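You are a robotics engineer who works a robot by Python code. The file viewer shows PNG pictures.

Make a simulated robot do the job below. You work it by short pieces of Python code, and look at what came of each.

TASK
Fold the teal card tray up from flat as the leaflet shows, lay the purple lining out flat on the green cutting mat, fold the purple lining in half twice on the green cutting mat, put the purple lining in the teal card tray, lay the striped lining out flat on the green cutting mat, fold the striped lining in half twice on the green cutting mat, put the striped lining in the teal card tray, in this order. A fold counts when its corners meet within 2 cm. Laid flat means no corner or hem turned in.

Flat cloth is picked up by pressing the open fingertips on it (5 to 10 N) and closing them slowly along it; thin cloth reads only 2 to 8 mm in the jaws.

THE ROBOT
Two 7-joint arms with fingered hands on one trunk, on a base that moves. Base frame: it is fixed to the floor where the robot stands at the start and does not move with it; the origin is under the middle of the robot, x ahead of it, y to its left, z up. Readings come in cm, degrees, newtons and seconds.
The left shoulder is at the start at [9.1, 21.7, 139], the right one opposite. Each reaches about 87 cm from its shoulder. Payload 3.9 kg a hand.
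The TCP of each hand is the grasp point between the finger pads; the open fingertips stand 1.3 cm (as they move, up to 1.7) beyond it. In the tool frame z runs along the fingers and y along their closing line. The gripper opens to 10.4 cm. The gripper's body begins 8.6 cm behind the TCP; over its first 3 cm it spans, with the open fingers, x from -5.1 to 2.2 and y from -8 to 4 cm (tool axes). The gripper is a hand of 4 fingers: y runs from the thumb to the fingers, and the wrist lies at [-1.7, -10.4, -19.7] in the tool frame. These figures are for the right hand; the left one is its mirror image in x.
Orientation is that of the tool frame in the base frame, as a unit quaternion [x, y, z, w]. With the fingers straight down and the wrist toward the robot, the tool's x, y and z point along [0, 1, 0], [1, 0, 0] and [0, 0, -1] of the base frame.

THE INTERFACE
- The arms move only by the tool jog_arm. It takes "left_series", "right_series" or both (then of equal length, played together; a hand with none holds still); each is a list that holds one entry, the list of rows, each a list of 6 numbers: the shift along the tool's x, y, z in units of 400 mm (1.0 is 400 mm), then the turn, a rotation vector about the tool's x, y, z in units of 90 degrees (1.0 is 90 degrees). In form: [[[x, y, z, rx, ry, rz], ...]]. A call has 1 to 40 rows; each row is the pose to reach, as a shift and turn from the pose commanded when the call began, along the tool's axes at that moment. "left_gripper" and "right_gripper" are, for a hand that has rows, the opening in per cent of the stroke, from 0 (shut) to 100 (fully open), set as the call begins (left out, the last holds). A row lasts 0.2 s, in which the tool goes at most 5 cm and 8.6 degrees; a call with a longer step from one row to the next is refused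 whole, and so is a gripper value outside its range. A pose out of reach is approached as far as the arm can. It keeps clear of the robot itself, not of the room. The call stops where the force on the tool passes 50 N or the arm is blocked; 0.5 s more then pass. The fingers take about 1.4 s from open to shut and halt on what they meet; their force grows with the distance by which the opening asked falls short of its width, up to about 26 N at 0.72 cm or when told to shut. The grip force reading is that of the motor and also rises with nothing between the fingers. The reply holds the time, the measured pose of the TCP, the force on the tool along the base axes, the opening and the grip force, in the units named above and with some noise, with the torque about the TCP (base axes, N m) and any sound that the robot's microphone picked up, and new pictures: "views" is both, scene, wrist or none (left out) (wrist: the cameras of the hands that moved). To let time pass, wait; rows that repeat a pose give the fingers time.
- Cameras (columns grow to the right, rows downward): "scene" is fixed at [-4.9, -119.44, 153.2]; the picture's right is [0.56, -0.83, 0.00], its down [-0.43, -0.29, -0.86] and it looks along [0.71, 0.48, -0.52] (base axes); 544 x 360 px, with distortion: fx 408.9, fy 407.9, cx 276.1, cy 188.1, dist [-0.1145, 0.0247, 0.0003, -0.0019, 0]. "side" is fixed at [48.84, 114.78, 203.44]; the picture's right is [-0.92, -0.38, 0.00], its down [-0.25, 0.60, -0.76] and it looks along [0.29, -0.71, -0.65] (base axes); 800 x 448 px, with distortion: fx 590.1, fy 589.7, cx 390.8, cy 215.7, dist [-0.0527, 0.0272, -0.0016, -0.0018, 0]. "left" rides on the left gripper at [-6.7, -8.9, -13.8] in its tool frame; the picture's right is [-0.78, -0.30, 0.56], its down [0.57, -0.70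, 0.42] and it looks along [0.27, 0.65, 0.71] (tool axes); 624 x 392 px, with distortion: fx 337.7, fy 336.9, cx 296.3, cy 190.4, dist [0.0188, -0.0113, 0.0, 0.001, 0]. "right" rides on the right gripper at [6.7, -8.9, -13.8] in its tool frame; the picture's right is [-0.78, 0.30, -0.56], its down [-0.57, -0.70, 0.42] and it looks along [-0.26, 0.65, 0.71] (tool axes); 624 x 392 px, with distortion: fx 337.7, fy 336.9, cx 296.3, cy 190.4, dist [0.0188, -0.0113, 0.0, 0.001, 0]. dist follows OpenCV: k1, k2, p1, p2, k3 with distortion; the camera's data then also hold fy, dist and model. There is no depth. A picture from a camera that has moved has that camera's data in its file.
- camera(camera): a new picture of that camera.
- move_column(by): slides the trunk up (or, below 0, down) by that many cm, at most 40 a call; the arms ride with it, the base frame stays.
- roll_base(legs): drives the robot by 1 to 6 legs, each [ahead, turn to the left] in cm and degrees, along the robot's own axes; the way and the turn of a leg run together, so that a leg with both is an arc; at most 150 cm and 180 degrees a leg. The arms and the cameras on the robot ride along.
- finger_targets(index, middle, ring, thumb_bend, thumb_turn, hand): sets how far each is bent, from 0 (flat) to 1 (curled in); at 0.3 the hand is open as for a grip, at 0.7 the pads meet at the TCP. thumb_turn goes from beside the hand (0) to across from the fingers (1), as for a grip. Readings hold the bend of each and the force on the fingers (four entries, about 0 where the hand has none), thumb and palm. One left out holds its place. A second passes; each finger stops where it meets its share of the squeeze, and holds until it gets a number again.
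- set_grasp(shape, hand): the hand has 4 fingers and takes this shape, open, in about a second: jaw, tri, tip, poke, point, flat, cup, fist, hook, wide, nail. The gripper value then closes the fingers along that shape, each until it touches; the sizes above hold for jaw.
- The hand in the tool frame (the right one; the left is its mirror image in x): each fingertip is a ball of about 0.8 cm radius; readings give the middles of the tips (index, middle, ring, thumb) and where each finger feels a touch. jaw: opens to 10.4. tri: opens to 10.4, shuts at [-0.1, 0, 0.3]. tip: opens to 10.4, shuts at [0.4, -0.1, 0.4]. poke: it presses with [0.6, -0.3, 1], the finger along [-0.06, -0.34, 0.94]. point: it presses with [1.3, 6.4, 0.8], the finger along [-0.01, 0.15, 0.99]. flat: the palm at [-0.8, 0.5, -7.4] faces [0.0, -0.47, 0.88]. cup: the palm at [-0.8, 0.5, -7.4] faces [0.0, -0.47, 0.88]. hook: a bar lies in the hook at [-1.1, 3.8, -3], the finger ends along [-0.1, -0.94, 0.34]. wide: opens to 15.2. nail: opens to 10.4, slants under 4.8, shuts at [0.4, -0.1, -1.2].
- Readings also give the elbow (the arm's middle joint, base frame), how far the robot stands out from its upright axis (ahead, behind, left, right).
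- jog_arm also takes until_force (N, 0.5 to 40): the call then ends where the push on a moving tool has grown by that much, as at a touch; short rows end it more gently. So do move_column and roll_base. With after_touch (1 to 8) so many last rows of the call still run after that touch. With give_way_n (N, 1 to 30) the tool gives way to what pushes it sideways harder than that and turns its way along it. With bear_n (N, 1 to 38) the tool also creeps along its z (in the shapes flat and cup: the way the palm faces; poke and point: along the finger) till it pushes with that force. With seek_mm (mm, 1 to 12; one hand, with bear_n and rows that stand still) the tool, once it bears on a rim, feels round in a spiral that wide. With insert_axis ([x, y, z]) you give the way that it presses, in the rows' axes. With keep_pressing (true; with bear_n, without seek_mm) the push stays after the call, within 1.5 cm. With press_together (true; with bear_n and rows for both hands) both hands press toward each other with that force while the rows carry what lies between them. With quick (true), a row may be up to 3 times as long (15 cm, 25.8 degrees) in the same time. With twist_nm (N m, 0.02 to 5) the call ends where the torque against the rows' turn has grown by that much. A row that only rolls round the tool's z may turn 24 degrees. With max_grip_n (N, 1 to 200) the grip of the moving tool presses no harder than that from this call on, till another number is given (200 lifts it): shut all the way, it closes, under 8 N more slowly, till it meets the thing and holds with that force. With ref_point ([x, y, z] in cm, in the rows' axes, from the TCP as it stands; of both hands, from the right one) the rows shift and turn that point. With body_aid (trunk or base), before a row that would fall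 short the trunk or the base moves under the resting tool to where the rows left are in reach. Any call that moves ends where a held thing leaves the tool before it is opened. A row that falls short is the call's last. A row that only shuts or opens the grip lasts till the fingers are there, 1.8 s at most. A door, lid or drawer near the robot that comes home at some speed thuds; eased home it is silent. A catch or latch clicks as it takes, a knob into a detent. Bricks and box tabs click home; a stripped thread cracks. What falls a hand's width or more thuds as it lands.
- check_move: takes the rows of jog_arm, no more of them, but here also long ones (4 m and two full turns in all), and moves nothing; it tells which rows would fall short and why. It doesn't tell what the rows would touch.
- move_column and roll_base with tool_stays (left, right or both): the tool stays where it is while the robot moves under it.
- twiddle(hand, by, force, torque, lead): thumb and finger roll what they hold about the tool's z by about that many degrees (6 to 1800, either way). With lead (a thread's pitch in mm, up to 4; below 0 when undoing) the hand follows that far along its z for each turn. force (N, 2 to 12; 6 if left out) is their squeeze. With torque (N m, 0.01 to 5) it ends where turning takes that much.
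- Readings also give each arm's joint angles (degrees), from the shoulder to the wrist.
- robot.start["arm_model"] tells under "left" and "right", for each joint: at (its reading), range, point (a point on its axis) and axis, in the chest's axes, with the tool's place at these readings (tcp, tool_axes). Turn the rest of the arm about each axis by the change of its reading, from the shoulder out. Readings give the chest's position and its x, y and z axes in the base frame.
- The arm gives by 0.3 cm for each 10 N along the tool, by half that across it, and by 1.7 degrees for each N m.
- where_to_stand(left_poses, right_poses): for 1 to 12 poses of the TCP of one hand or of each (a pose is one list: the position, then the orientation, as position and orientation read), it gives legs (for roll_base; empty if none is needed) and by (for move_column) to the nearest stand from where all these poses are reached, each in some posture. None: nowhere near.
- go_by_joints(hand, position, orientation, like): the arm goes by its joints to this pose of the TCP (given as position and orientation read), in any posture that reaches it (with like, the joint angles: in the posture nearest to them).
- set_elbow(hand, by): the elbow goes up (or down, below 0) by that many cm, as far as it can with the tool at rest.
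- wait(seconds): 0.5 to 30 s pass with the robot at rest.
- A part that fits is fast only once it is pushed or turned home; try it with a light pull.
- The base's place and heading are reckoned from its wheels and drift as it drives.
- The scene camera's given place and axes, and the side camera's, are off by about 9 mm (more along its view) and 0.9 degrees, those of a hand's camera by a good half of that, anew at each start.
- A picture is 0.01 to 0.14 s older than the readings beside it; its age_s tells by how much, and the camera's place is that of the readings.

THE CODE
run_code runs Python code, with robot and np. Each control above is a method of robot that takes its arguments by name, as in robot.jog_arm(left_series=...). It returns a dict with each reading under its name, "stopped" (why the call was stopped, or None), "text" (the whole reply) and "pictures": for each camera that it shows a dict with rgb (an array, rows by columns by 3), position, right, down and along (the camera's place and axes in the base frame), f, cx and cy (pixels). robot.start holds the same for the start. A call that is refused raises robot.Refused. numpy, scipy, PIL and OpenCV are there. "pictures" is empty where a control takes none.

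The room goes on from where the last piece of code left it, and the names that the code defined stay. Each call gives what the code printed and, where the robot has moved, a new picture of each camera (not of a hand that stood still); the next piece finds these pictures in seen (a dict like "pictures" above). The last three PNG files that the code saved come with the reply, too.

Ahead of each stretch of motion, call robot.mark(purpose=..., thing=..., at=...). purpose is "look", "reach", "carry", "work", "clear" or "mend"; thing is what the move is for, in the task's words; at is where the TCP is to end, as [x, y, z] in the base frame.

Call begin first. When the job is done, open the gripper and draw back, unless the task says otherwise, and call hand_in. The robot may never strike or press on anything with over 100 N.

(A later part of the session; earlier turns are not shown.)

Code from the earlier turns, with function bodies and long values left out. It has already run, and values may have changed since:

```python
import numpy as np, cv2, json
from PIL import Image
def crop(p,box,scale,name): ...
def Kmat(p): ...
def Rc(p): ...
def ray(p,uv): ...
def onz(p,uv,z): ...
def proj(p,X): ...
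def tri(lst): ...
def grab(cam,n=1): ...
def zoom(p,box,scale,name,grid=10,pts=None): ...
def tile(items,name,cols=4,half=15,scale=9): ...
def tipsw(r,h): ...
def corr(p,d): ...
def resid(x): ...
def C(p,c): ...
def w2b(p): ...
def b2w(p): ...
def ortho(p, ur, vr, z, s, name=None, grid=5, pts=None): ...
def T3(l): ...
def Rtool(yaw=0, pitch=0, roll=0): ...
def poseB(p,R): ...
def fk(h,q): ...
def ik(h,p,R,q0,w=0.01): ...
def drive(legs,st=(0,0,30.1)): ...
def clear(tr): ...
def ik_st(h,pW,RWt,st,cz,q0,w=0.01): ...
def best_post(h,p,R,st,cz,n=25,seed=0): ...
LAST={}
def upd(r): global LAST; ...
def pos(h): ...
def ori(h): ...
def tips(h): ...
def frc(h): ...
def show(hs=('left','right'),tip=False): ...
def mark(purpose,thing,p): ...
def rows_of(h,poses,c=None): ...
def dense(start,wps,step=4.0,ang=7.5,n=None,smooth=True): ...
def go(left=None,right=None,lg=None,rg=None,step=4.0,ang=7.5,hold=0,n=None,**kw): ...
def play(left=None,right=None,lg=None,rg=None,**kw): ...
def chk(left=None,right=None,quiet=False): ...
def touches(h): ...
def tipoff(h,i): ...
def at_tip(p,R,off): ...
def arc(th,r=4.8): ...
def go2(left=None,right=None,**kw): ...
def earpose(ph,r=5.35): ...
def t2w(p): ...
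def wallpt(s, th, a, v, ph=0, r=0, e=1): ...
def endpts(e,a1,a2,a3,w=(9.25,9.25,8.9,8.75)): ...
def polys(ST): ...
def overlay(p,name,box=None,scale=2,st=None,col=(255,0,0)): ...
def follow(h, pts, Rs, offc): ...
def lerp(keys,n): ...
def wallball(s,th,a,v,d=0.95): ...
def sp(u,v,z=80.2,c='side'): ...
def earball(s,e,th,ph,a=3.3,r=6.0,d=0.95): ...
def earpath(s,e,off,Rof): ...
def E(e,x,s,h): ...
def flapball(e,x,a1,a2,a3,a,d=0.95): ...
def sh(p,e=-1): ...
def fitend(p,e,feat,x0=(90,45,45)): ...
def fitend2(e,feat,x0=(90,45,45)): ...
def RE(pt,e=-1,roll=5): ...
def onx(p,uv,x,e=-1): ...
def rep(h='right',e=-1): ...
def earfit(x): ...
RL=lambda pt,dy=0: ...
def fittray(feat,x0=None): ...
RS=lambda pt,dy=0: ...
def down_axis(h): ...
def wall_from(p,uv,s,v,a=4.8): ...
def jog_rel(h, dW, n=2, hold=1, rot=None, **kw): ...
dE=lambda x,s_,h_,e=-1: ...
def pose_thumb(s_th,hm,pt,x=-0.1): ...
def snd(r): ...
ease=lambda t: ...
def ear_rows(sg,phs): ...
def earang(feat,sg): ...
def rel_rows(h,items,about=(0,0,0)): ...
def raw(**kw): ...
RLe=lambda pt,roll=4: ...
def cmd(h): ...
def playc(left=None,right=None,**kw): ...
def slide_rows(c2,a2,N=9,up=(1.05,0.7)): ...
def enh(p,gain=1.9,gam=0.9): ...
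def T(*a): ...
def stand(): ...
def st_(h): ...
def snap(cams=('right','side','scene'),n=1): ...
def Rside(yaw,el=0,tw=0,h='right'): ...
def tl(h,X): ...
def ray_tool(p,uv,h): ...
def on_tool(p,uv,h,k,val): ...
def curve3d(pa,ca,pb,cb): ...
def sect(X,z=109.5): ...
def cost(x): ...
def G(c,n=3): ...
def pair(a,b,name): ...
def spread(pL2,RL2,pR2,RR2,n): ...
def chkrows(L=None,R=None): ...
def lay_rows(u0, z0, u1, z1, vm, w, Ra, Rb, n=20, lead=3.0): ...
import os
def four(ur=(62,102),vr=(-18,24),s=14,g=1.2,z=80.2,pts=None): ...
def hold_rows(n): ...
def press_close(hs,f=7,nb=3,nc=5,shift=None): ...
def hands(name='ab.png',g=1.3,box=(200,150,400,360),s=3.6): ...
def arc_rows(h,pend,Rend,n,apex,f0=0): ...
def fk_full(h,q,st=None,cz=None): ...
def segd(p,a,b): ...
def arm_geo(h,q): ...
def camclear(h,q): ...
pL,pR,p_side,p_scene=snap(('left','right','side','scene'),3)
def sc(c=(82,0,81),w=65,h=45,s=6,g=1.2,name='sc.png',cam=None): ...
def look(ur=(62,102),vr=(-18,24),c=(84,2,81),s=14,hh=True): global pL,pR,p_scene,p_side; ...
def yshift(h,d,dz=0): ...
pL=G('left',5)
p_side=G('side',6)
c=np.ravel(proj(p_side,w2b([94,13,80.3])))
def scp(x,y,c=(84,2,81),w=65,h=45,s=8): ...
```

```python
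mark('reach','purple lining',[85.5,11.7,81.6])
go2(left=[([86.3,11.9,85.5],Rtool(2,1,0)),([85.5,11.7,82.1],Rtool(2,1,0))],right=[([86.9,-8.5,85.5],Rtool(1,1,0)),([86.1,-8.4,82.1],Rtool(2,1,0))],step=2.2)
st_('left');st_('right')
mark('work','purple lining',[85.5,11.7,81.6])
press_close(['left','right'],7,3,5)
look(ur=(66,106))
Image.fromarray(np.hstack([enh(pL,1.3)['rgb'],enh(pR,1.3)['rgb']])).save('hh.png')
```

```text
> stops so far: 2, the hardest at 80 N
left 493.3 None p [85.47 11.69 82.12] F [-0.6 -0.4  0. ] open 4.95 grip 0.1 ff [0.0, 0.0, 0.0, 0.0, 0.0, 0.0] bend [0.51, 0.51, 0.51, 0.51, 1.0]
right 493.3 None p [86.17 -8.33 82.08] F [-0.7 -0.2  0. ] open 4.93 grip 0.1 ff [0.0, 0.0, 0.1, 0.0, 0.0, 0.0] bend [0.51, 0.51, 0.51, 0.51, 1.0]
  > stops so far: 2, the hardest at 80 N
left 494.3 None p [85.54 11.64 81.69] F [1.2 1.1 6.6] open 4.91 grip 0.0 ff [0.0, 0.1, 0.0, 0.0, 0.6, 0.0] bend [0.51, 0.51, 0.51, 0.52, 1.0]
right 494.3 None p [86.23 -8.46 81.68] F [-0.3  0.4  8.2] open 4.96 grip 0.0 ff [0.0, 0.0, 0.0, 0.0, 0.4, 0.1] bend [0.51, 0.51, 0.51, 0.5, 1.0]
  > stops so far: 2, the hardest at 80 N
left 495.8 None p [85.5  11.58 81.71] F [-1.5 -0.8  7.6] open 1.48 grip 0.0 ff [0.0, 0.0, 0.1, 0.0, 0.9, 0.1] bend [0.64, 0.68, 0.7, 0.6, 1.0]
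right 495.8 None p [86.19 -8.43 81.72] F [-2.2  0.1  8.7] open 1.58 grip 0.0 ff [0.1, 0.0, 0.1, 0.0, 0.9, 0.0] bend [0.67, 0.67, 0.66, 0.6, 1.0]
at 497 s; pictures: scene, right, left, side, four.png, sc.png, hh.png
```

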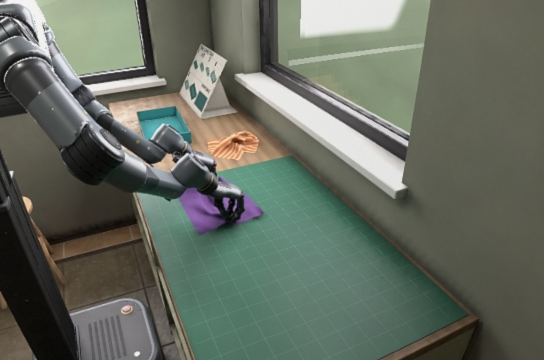

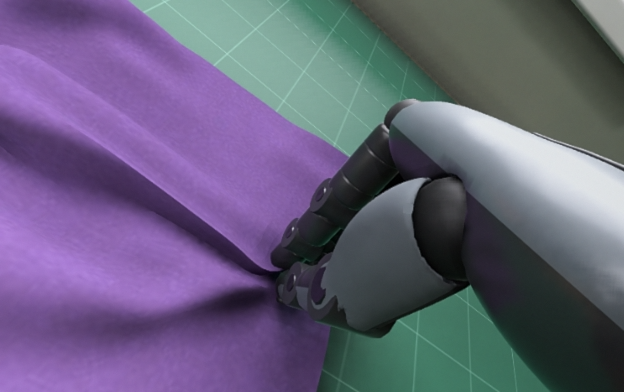

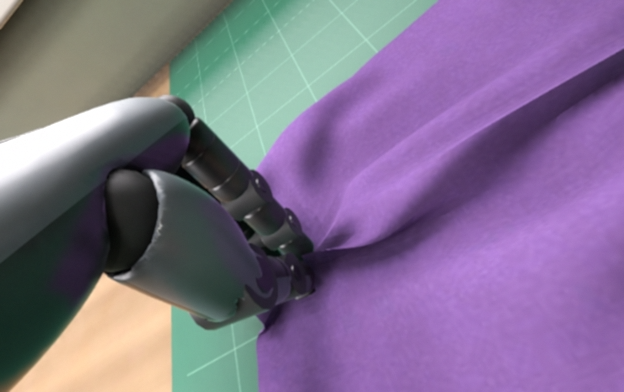

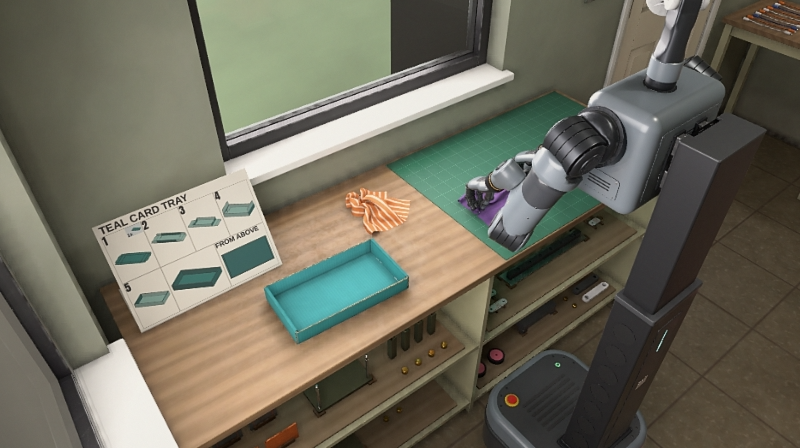

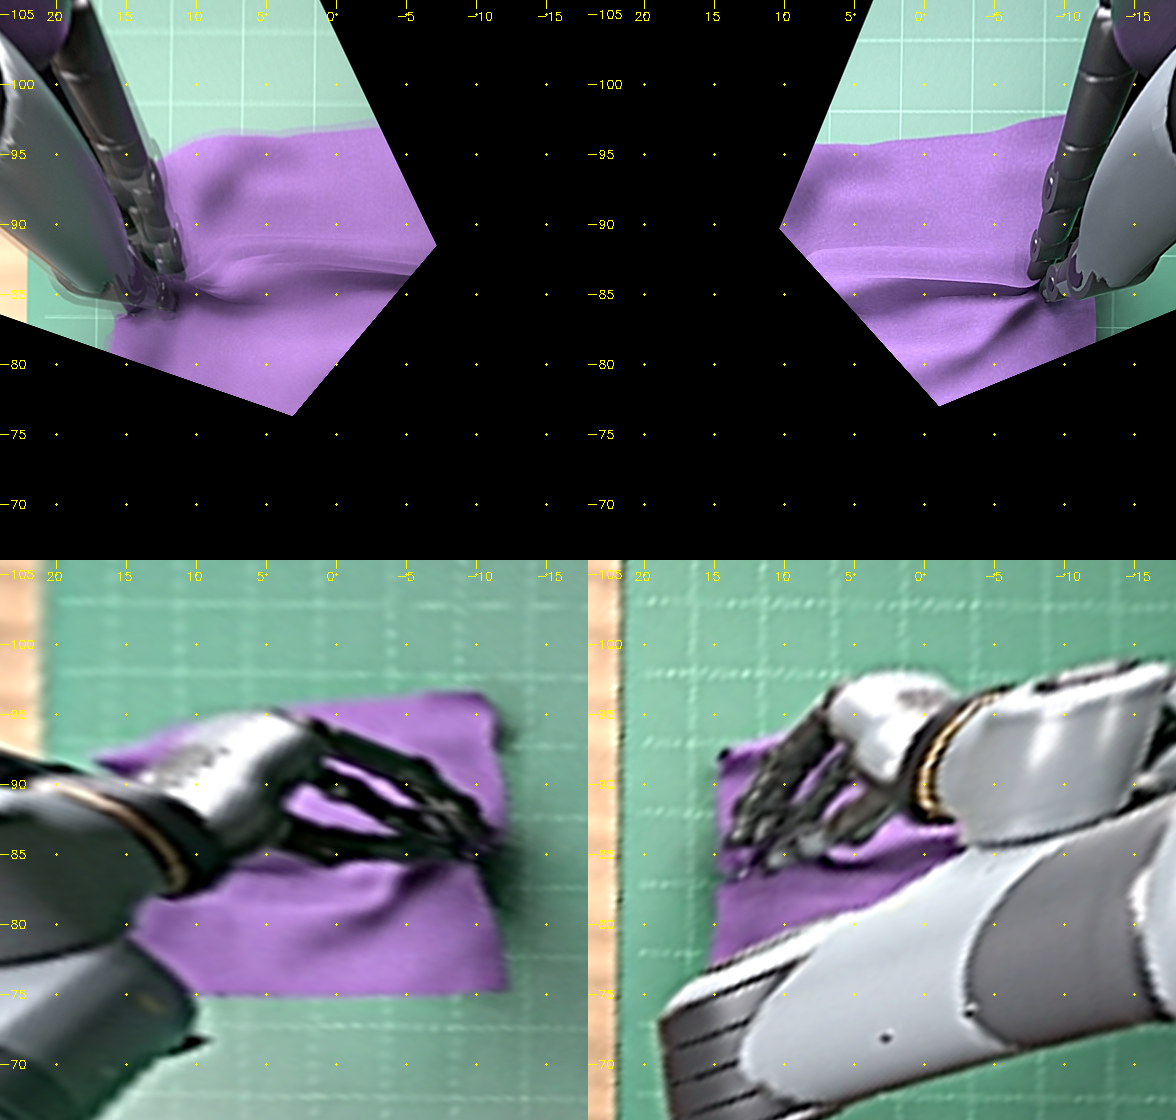

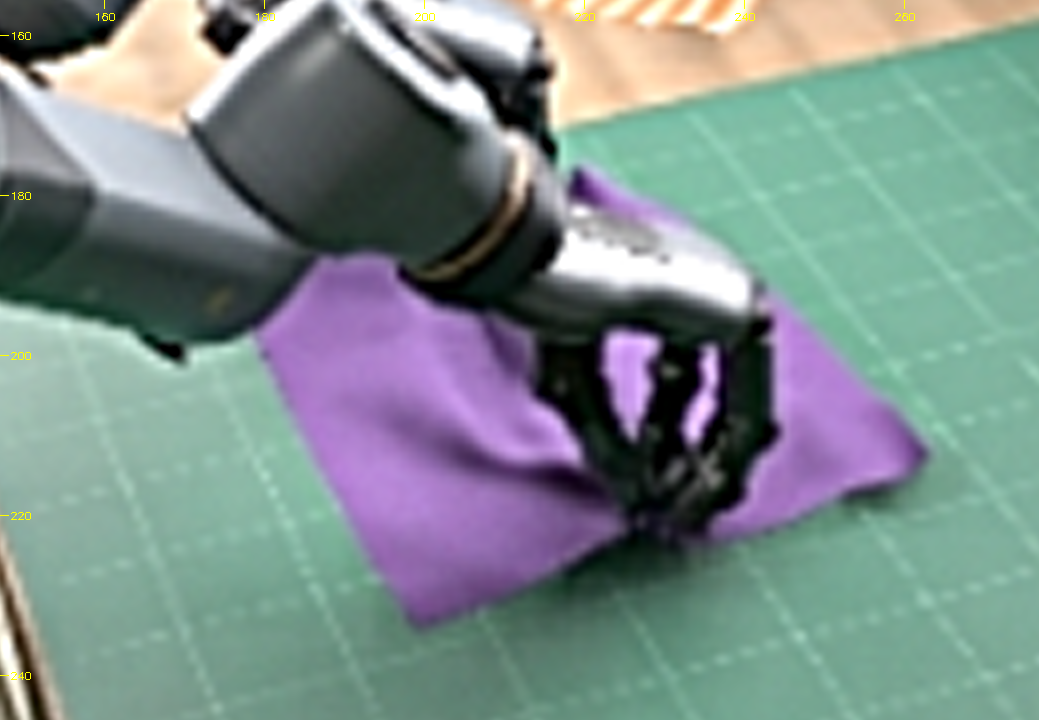

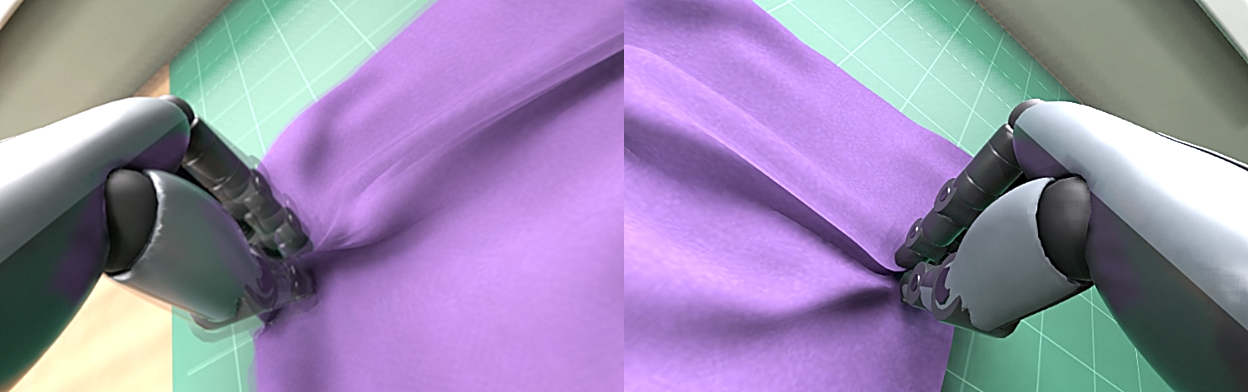

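```python
mark('work','purple lining',[86,12,93.5])
go2(left=[([85.5,11.7,83.2],Rtool(2,1,0)),([86.0,12.0,93.5],Rtool(0,4,0))],right=[([86.1,-8.5,83.2],Rtool(2,1,0)),([86.0,-8.8,93.5],Rtool(0,4,0))],step=1.4)
st_('left');st_('right')
pL,pR,p_side,p_scene=snap(('left','right','side','scene'),3)
sc((86,2,86),s=8)
sc((86,8,86),w=60,h=50,s=8,name='sd.png',cam=p_side)
Image.fromarray(np.hstack([enh(pL,1.3)['rgb'],enh(pR,1.3)['rgb']])).save('hh.png')
```

```text
> stops so far: 2, the hardest at 80 N
left 499.3 None p [86.25 11.94 93.22] F [-0.4 -5.2 -0.5] open 0.0 grip 26.1 ff [0.0, 0.0, 0.1, 0.1, 0.0, 0.1] bend [0.71, 0.71, 0.72, 0.68, 1.0]
right 499.3 None p [85.99 -8.74 93.35] F [0.9 4.9 0.2] open 0.0 grip 26.2 ff [0.0, 0.0, 0.1, 0.1, 0.0, 0.0] bend [0.71, 0.72, 0.72, 0.68, 1.0]
at 501 s; pictures: scene, right, left, side, sc.png, sd.png, hh.png
```

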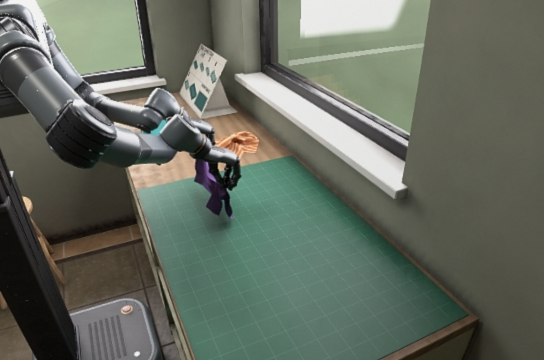

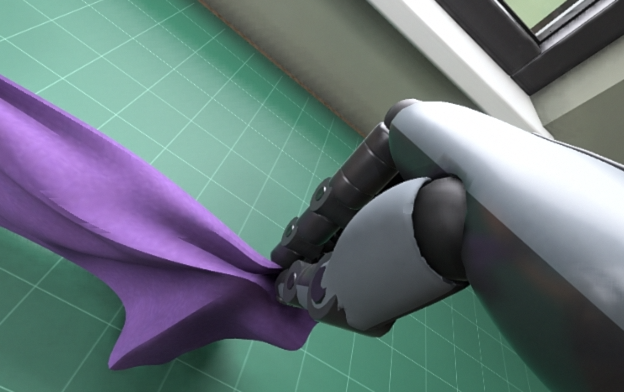

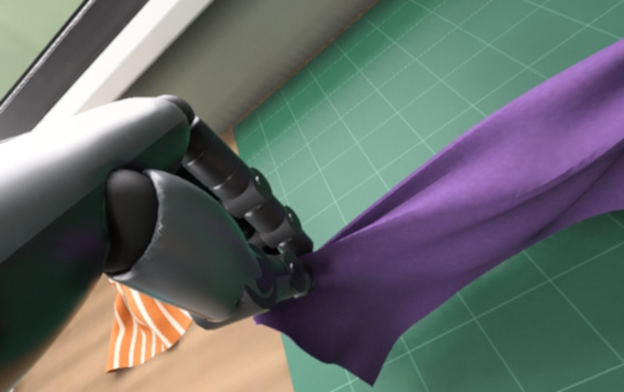

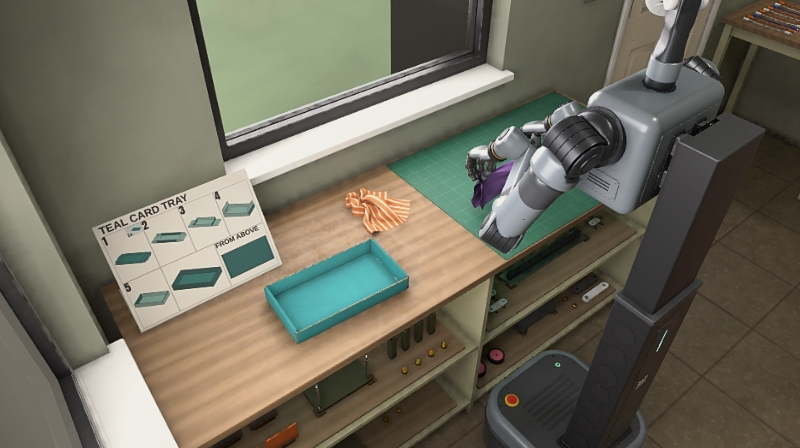

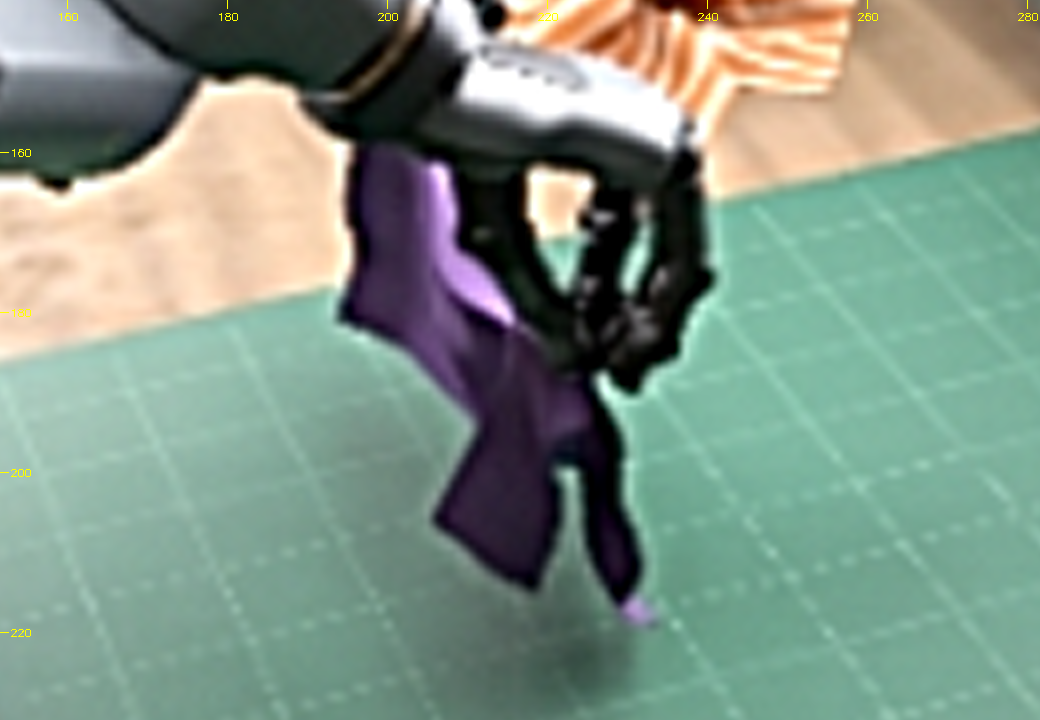

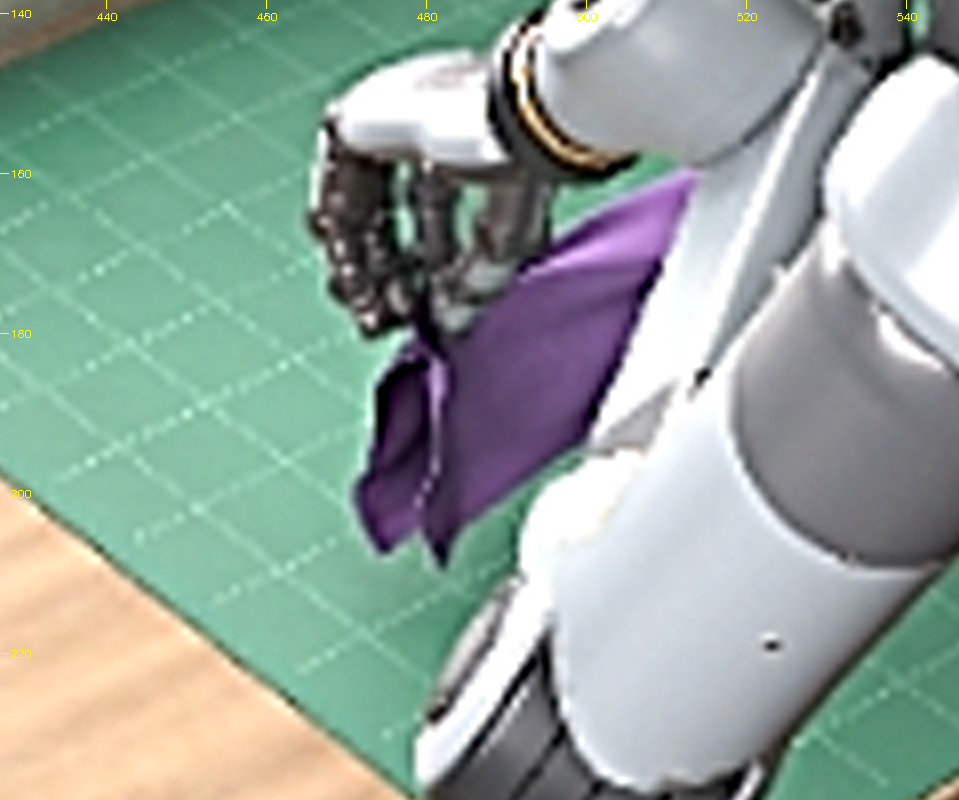

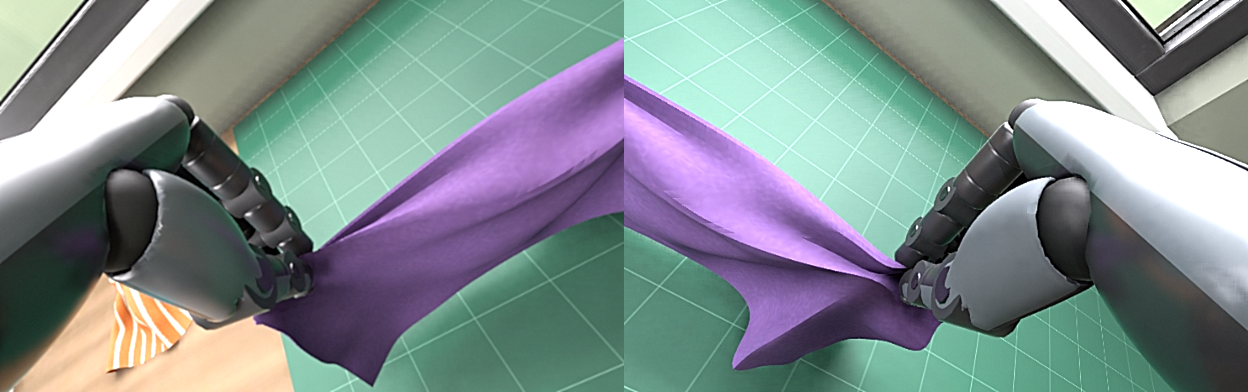

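```python
from scipy.interpolate import PchipInterpolator as PC
def path2(P,n):
    P=np.array(P,float);s=np.r_[0,np.cumsum(np.linalg.norm(np.diff(P[:,:2],axis=0),axis=1))]
    return PC(s,P)(np.linspace(0,s[-1],n+1)[1:])
# u,z,pitch
Q=path2([[86.1,93.3,4],[84.6,91.8,7],[82,90.7,11],[79,89.6,16],[76,87.7,22],[73.5,85.4,27],[71.3,83.4,31],[69.3,82.7,32]],18)
for yl,yr in((0,0),(-6,4),(-15,10)):
    L=[(np.array([u,11.85,z]),Rtool(yl*(p-4)/28,p,0)) for u,z,p in Q];R=[(np.array([u,-8.6,z]),Rtool(yr*(p-4)/28,p,0)) for u,z,p in Q]
    print(yl,yr,chkrows(L,R))
print(np.round(Q,1))
```

```text
0 0 True
-6 4 True
-15 10 True
[[85.4 92.4  5.6]
 [84.5 91.7  7.2]
 [83.5 91.3  8.7]
 [82.4 90.9 10.3]
 [81.4 90.5 12. ]
 [80.3 90.1 13.7]
 [79.3 89.7 15.5]
 [78.3 89.2 17.4]
 [77.3 88.6 19.3]
 [76.4 88.  21.2]
 [75.5 87.3 23. ]
 [74.7 86.5 24.7]
 [73.9 85.8 26.3]
 [73.1 85.  27.9]
 [72.3 84.1 29.6]
 [71.4 83.5 30.9]
 [70.4 83.  31.6]
 [69.3 82.7 32. ]]
at 501 s; pictures: scene, side
```

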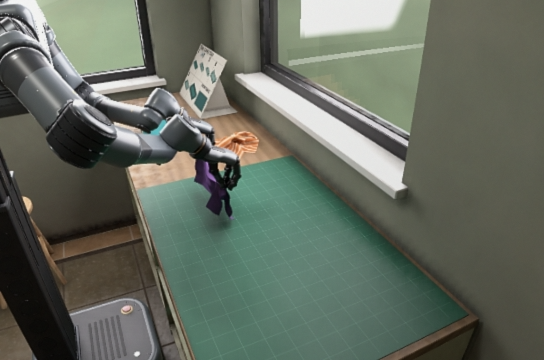

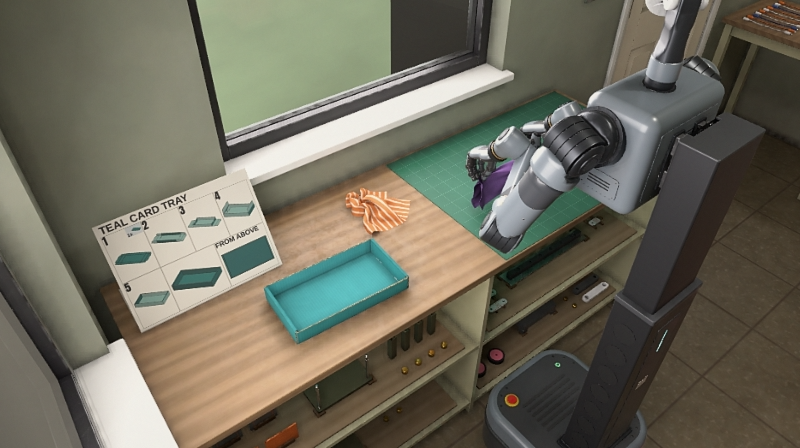

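```python
yl,yr=-5,3
L=[(np.array([u,11.85,z]),Rtool(yl*(p-4)/28,p,0)) for u,z,p in Q];R=[(np.array([u,-8.6,z]),Rtool(yr*(p-4)/28,p,0)) for u,z,p in Q]
mark('work','purple lining',L[-1][0])
play(L[:10],R[:10])
st_('left');st_('right')
pL,pR,p_side,p_scene=snap(('left','right','side','scene'),3)
sc((80,2,84),s=8)
sc((80,8,84),w=60,h=50,s=8,name='sd.png',cam=p_side)
Image.fromarray(np.hstack([enh(pL,1.3)['rgb'],enh(pR,1.3)['rgb']])).save('hh.png')
```

```text
> stops so far: 2, the hardest at 80 N
left 503.7 None p [76.39 11.81 88.04] F [-0.2 -3.7  0. ] open 0.0 grip 26.1 ff [0.0, 0.0, 0.1, 0.1, 0.1, 0.2] bend [0.7, 0.71, 0.72, 0.68, 1.0]
right 503.7 None p [76.45 -8.52 88.04] F [0.2 3.2 0. ] open 0.0 grip 26.5 ff [0.1, 0.0, 0.0, 0.0, 0.1, 0.1] bend [0.71, 0.72, 0.72, 0.68, 1.0]
at 504 s; pictures: scene, right, left, side, sc.png, sd.png, hh.png
```

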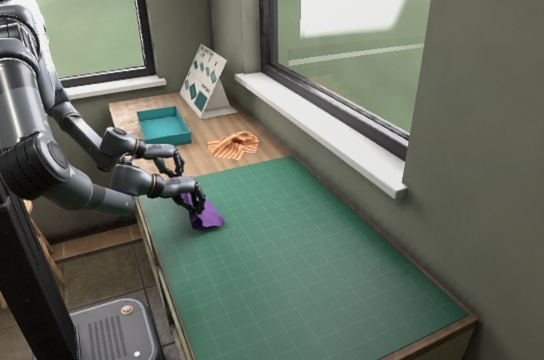

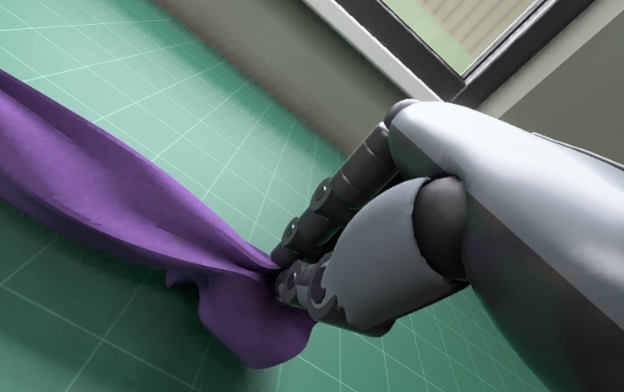

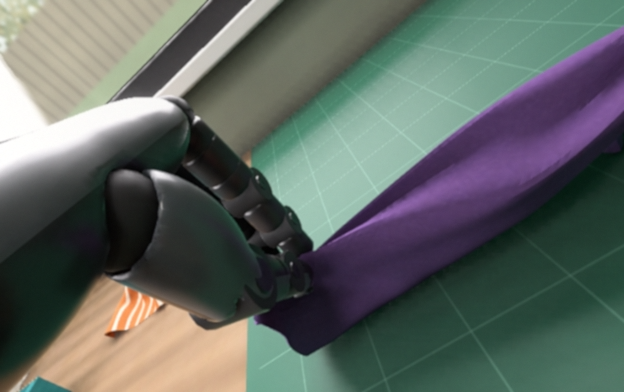

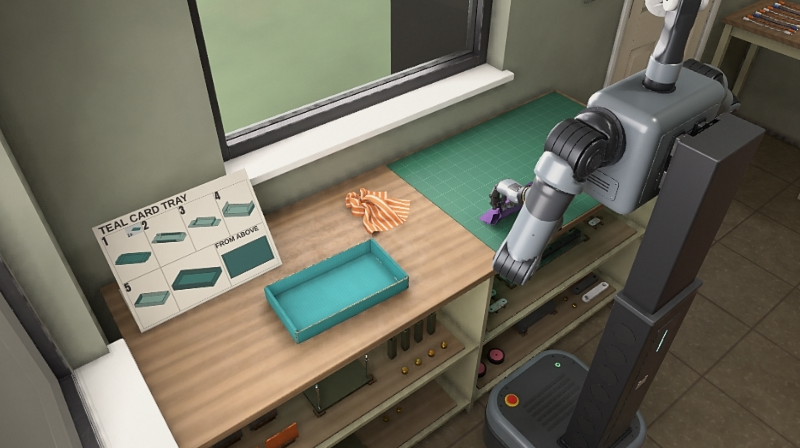

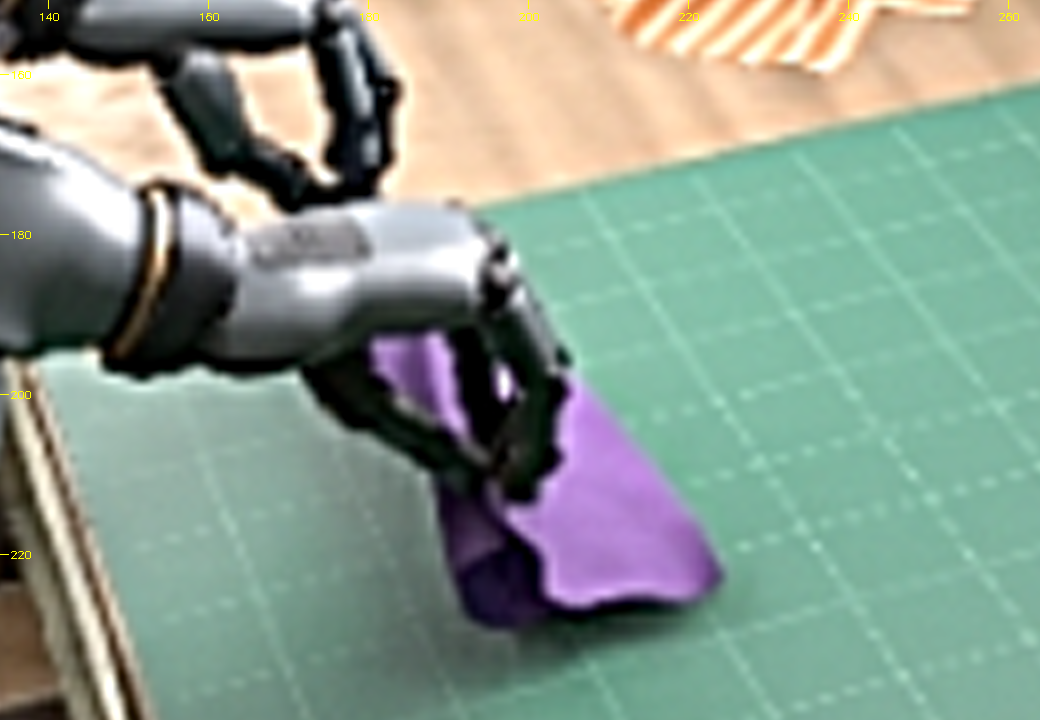

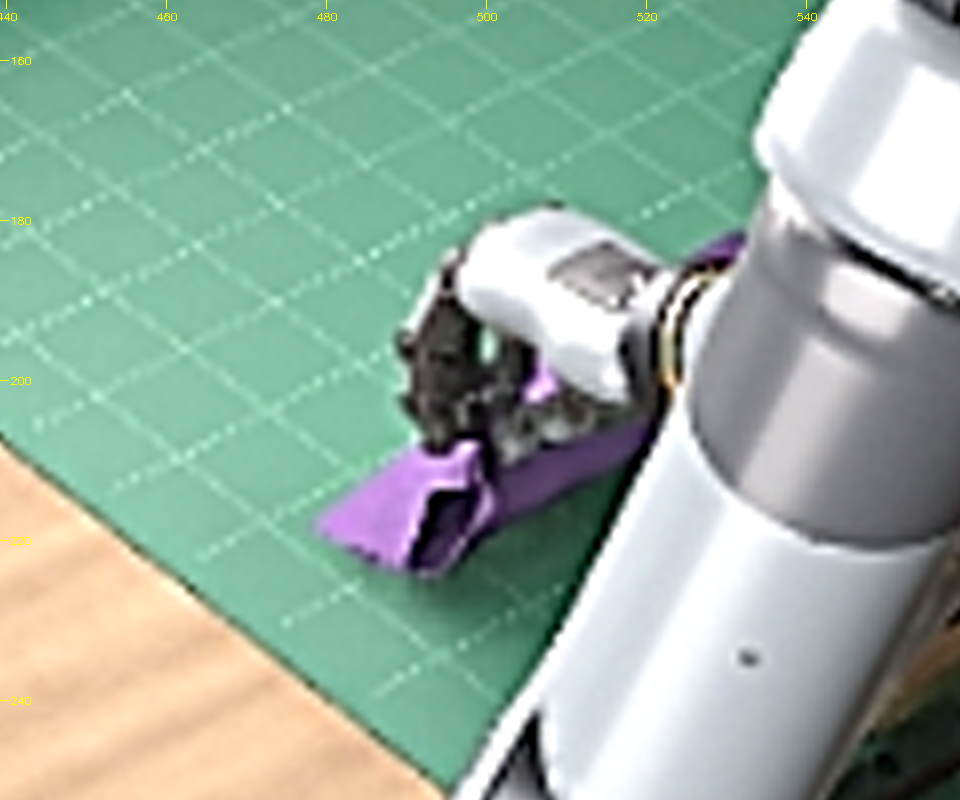

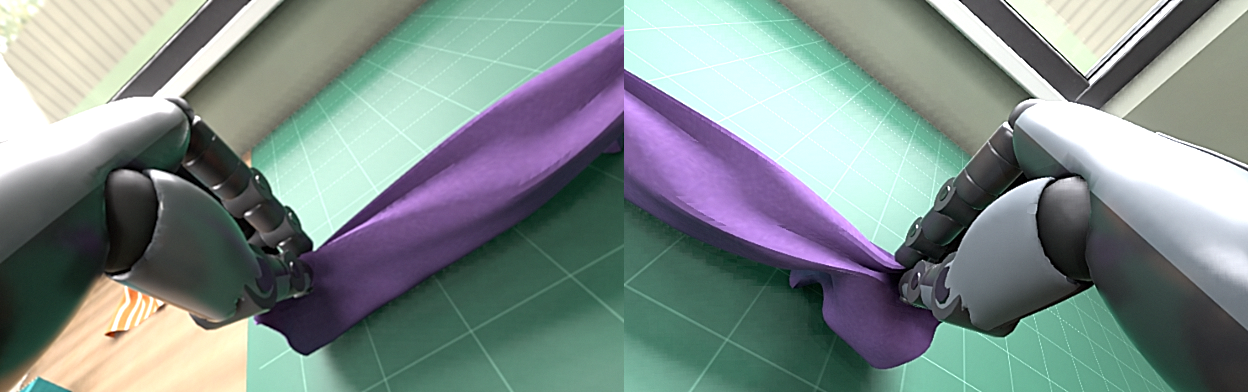

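```python
play(L[10:],R[10:])
st_('left');st_('right')
pL,pR,p_side,p_scene=snap(('left','right','side','scene'),3)
sc((77,2,82),s=8)
sc((77,8,82),w=60,h=50,s=8,name='sd.png',cam=p_side)
Image.fromarray(np.hstack([enh(pL,1.3)['rgb'],enh(pR,1.3)['rgb']])).save('hh.png')
```

```text
> stops so far: 2, the hardest at 80 N
left 505.8 None p [69.18 11.83 82.8 ] F [ 0.4 -3.3  1.2] open 0.0 grip 25.9 ff [0.0, 0.1, 0.1, 0.0, 0.1, 0.0] bend [0.7, 0.71, 0.72, 0.68, 1.0]
right 505.8 None p [69.27 -8.57 82.67] F [0.8 2.6 0.3] open 0.0 grip 25.7 ff [0.1, 0.0, 0.0, 0.0, 0.0, 0.1] bend [0.71, 0.72, 0.72, 0.68, 1.0]
at 506 s; pictures: scene, right, left, side, sc.png, sd.png, hh.png
```

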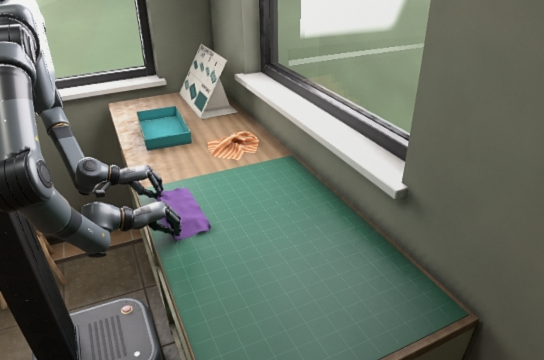

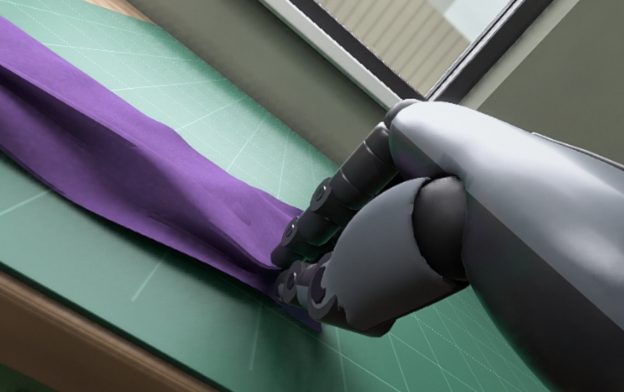

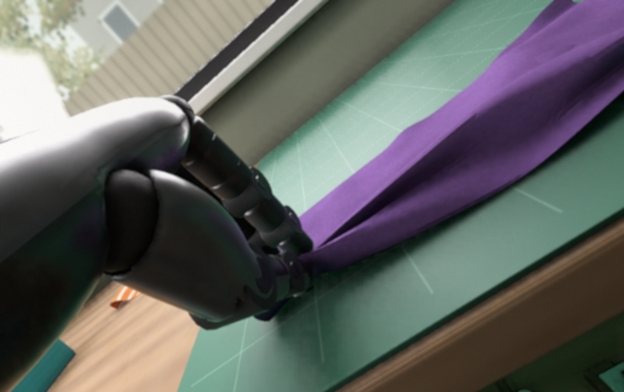

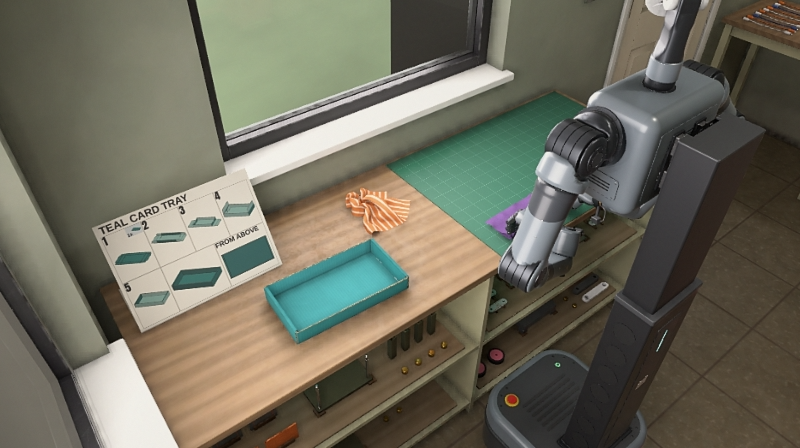

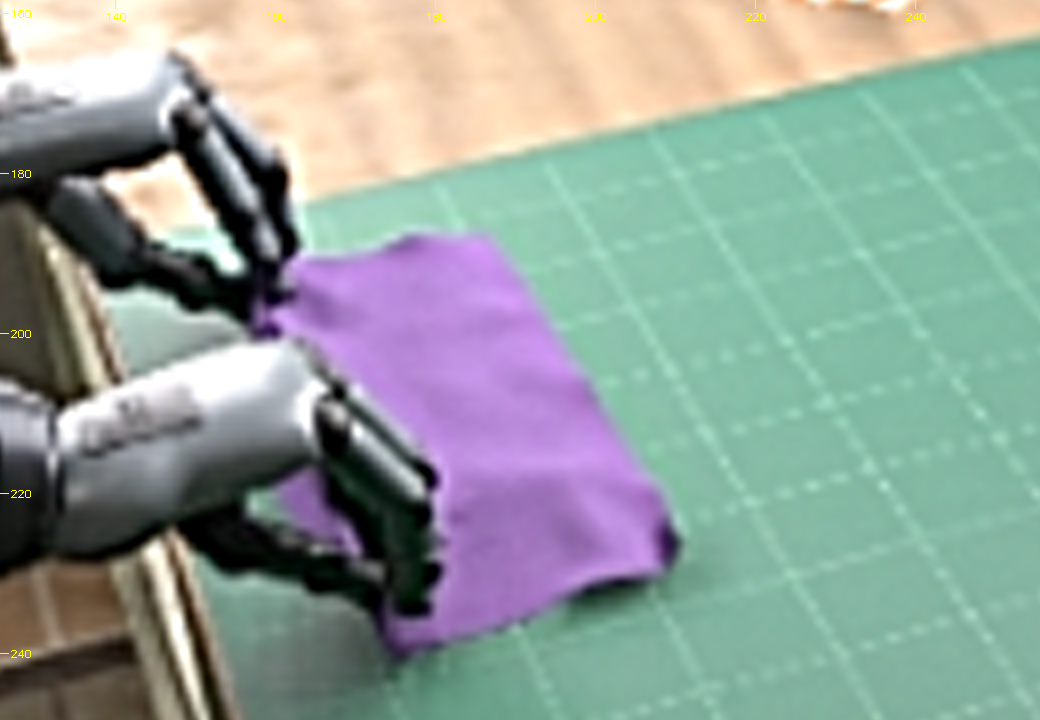

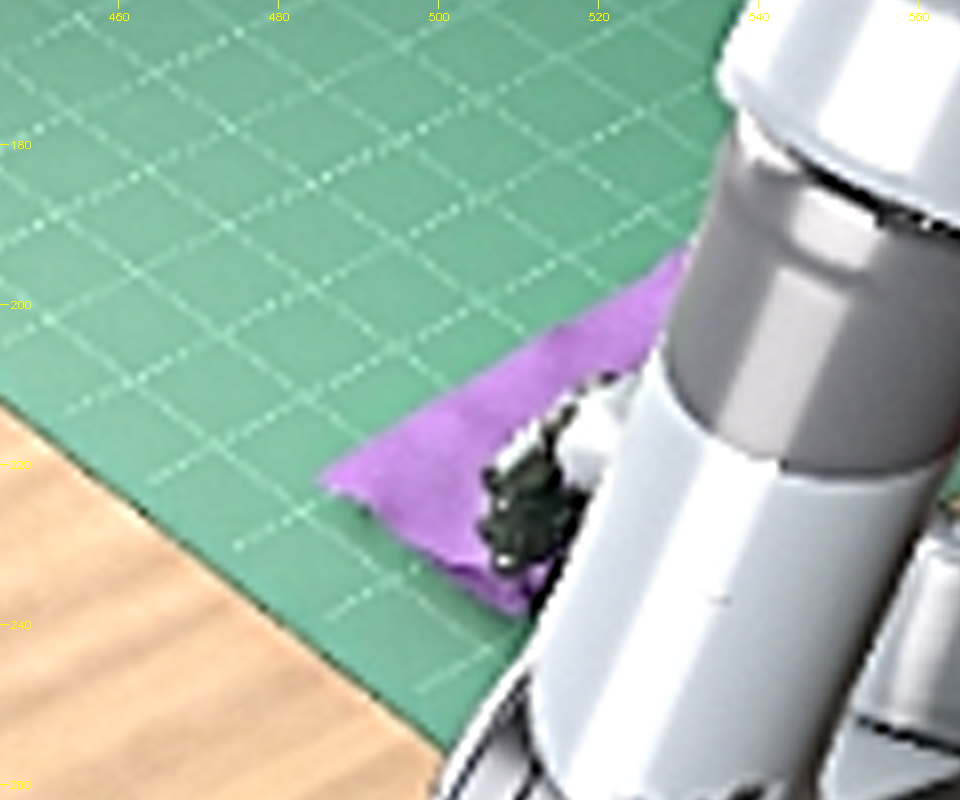

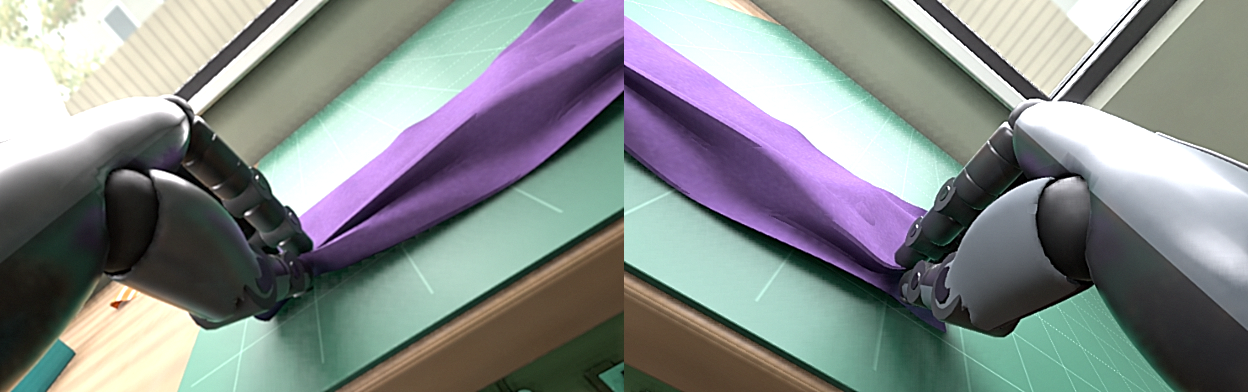

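```python
def rel(h,seq):
    p,R=cmd(h);return [(p+np.array(d,float),R) for d in seq]
seqL=[(0,0,0),(-0.3,0,0.1),(-1.4,0.1,0.5),(-2.7,0.3,1.1),(-4.0,0.6,2.0),(-4.8,1.0,3.8)]
seqR=[(a,-b,c) for a,b,c in seqL]
Ls=rel('left',seqL);Rs=rel('right',seqR)
Ls+=dense(Ls[-1],[([66,14,91],Rtool(-8,22,0)),([70,16,95],Rtool(-15,5,0))],3,7,6)
Rs+=dense(Rs[-1],[([66,-11,91],Rtool(6,22,0)),([70,-14,95],Rtool(10,5,0))],3,7,6)
print(len(Ls),len(Rs),chkrows(Ls,Rs))
mark('clear','purple lining',Ls[-1][0])
play(Ls,Rs,lg=25,rg=25)
st_('left');st_('right')
look(ur=(60,92),vr=(-18,22),c=(76,2,81),s=16)
Image.fromarray(np.hstack([enh(pL,1.3)['rgb'],enh(pR,1.3)['rgb']])).save('hh.png')
```

```text
12 12 True
  > stops so far: 2, the hardest at 80 N
left 509.7 None p [69.94 15.84 95.02] F [ 0.3 -0.1  0.8] open 2.64 grip 0.0 ff [0.0, 0.0, 0.0, 0.1, 0.0, 0.1] bend [0.61, 0.6, 0.6, 0.6, 1.0]
right 509.7 None p [ 70.06 -13.85  94.93] F [0.7 0.  0.2] open 2.66 grip 0.0 ff [0.0, 0.0, 0.0, 0.1, 0.0, 0.1] bend [0.6, 0.6, 0.6, 0.59, 1.0]
at 510 s; pictures: scene, right, left, side, four.png, sc.png, hh.png
```

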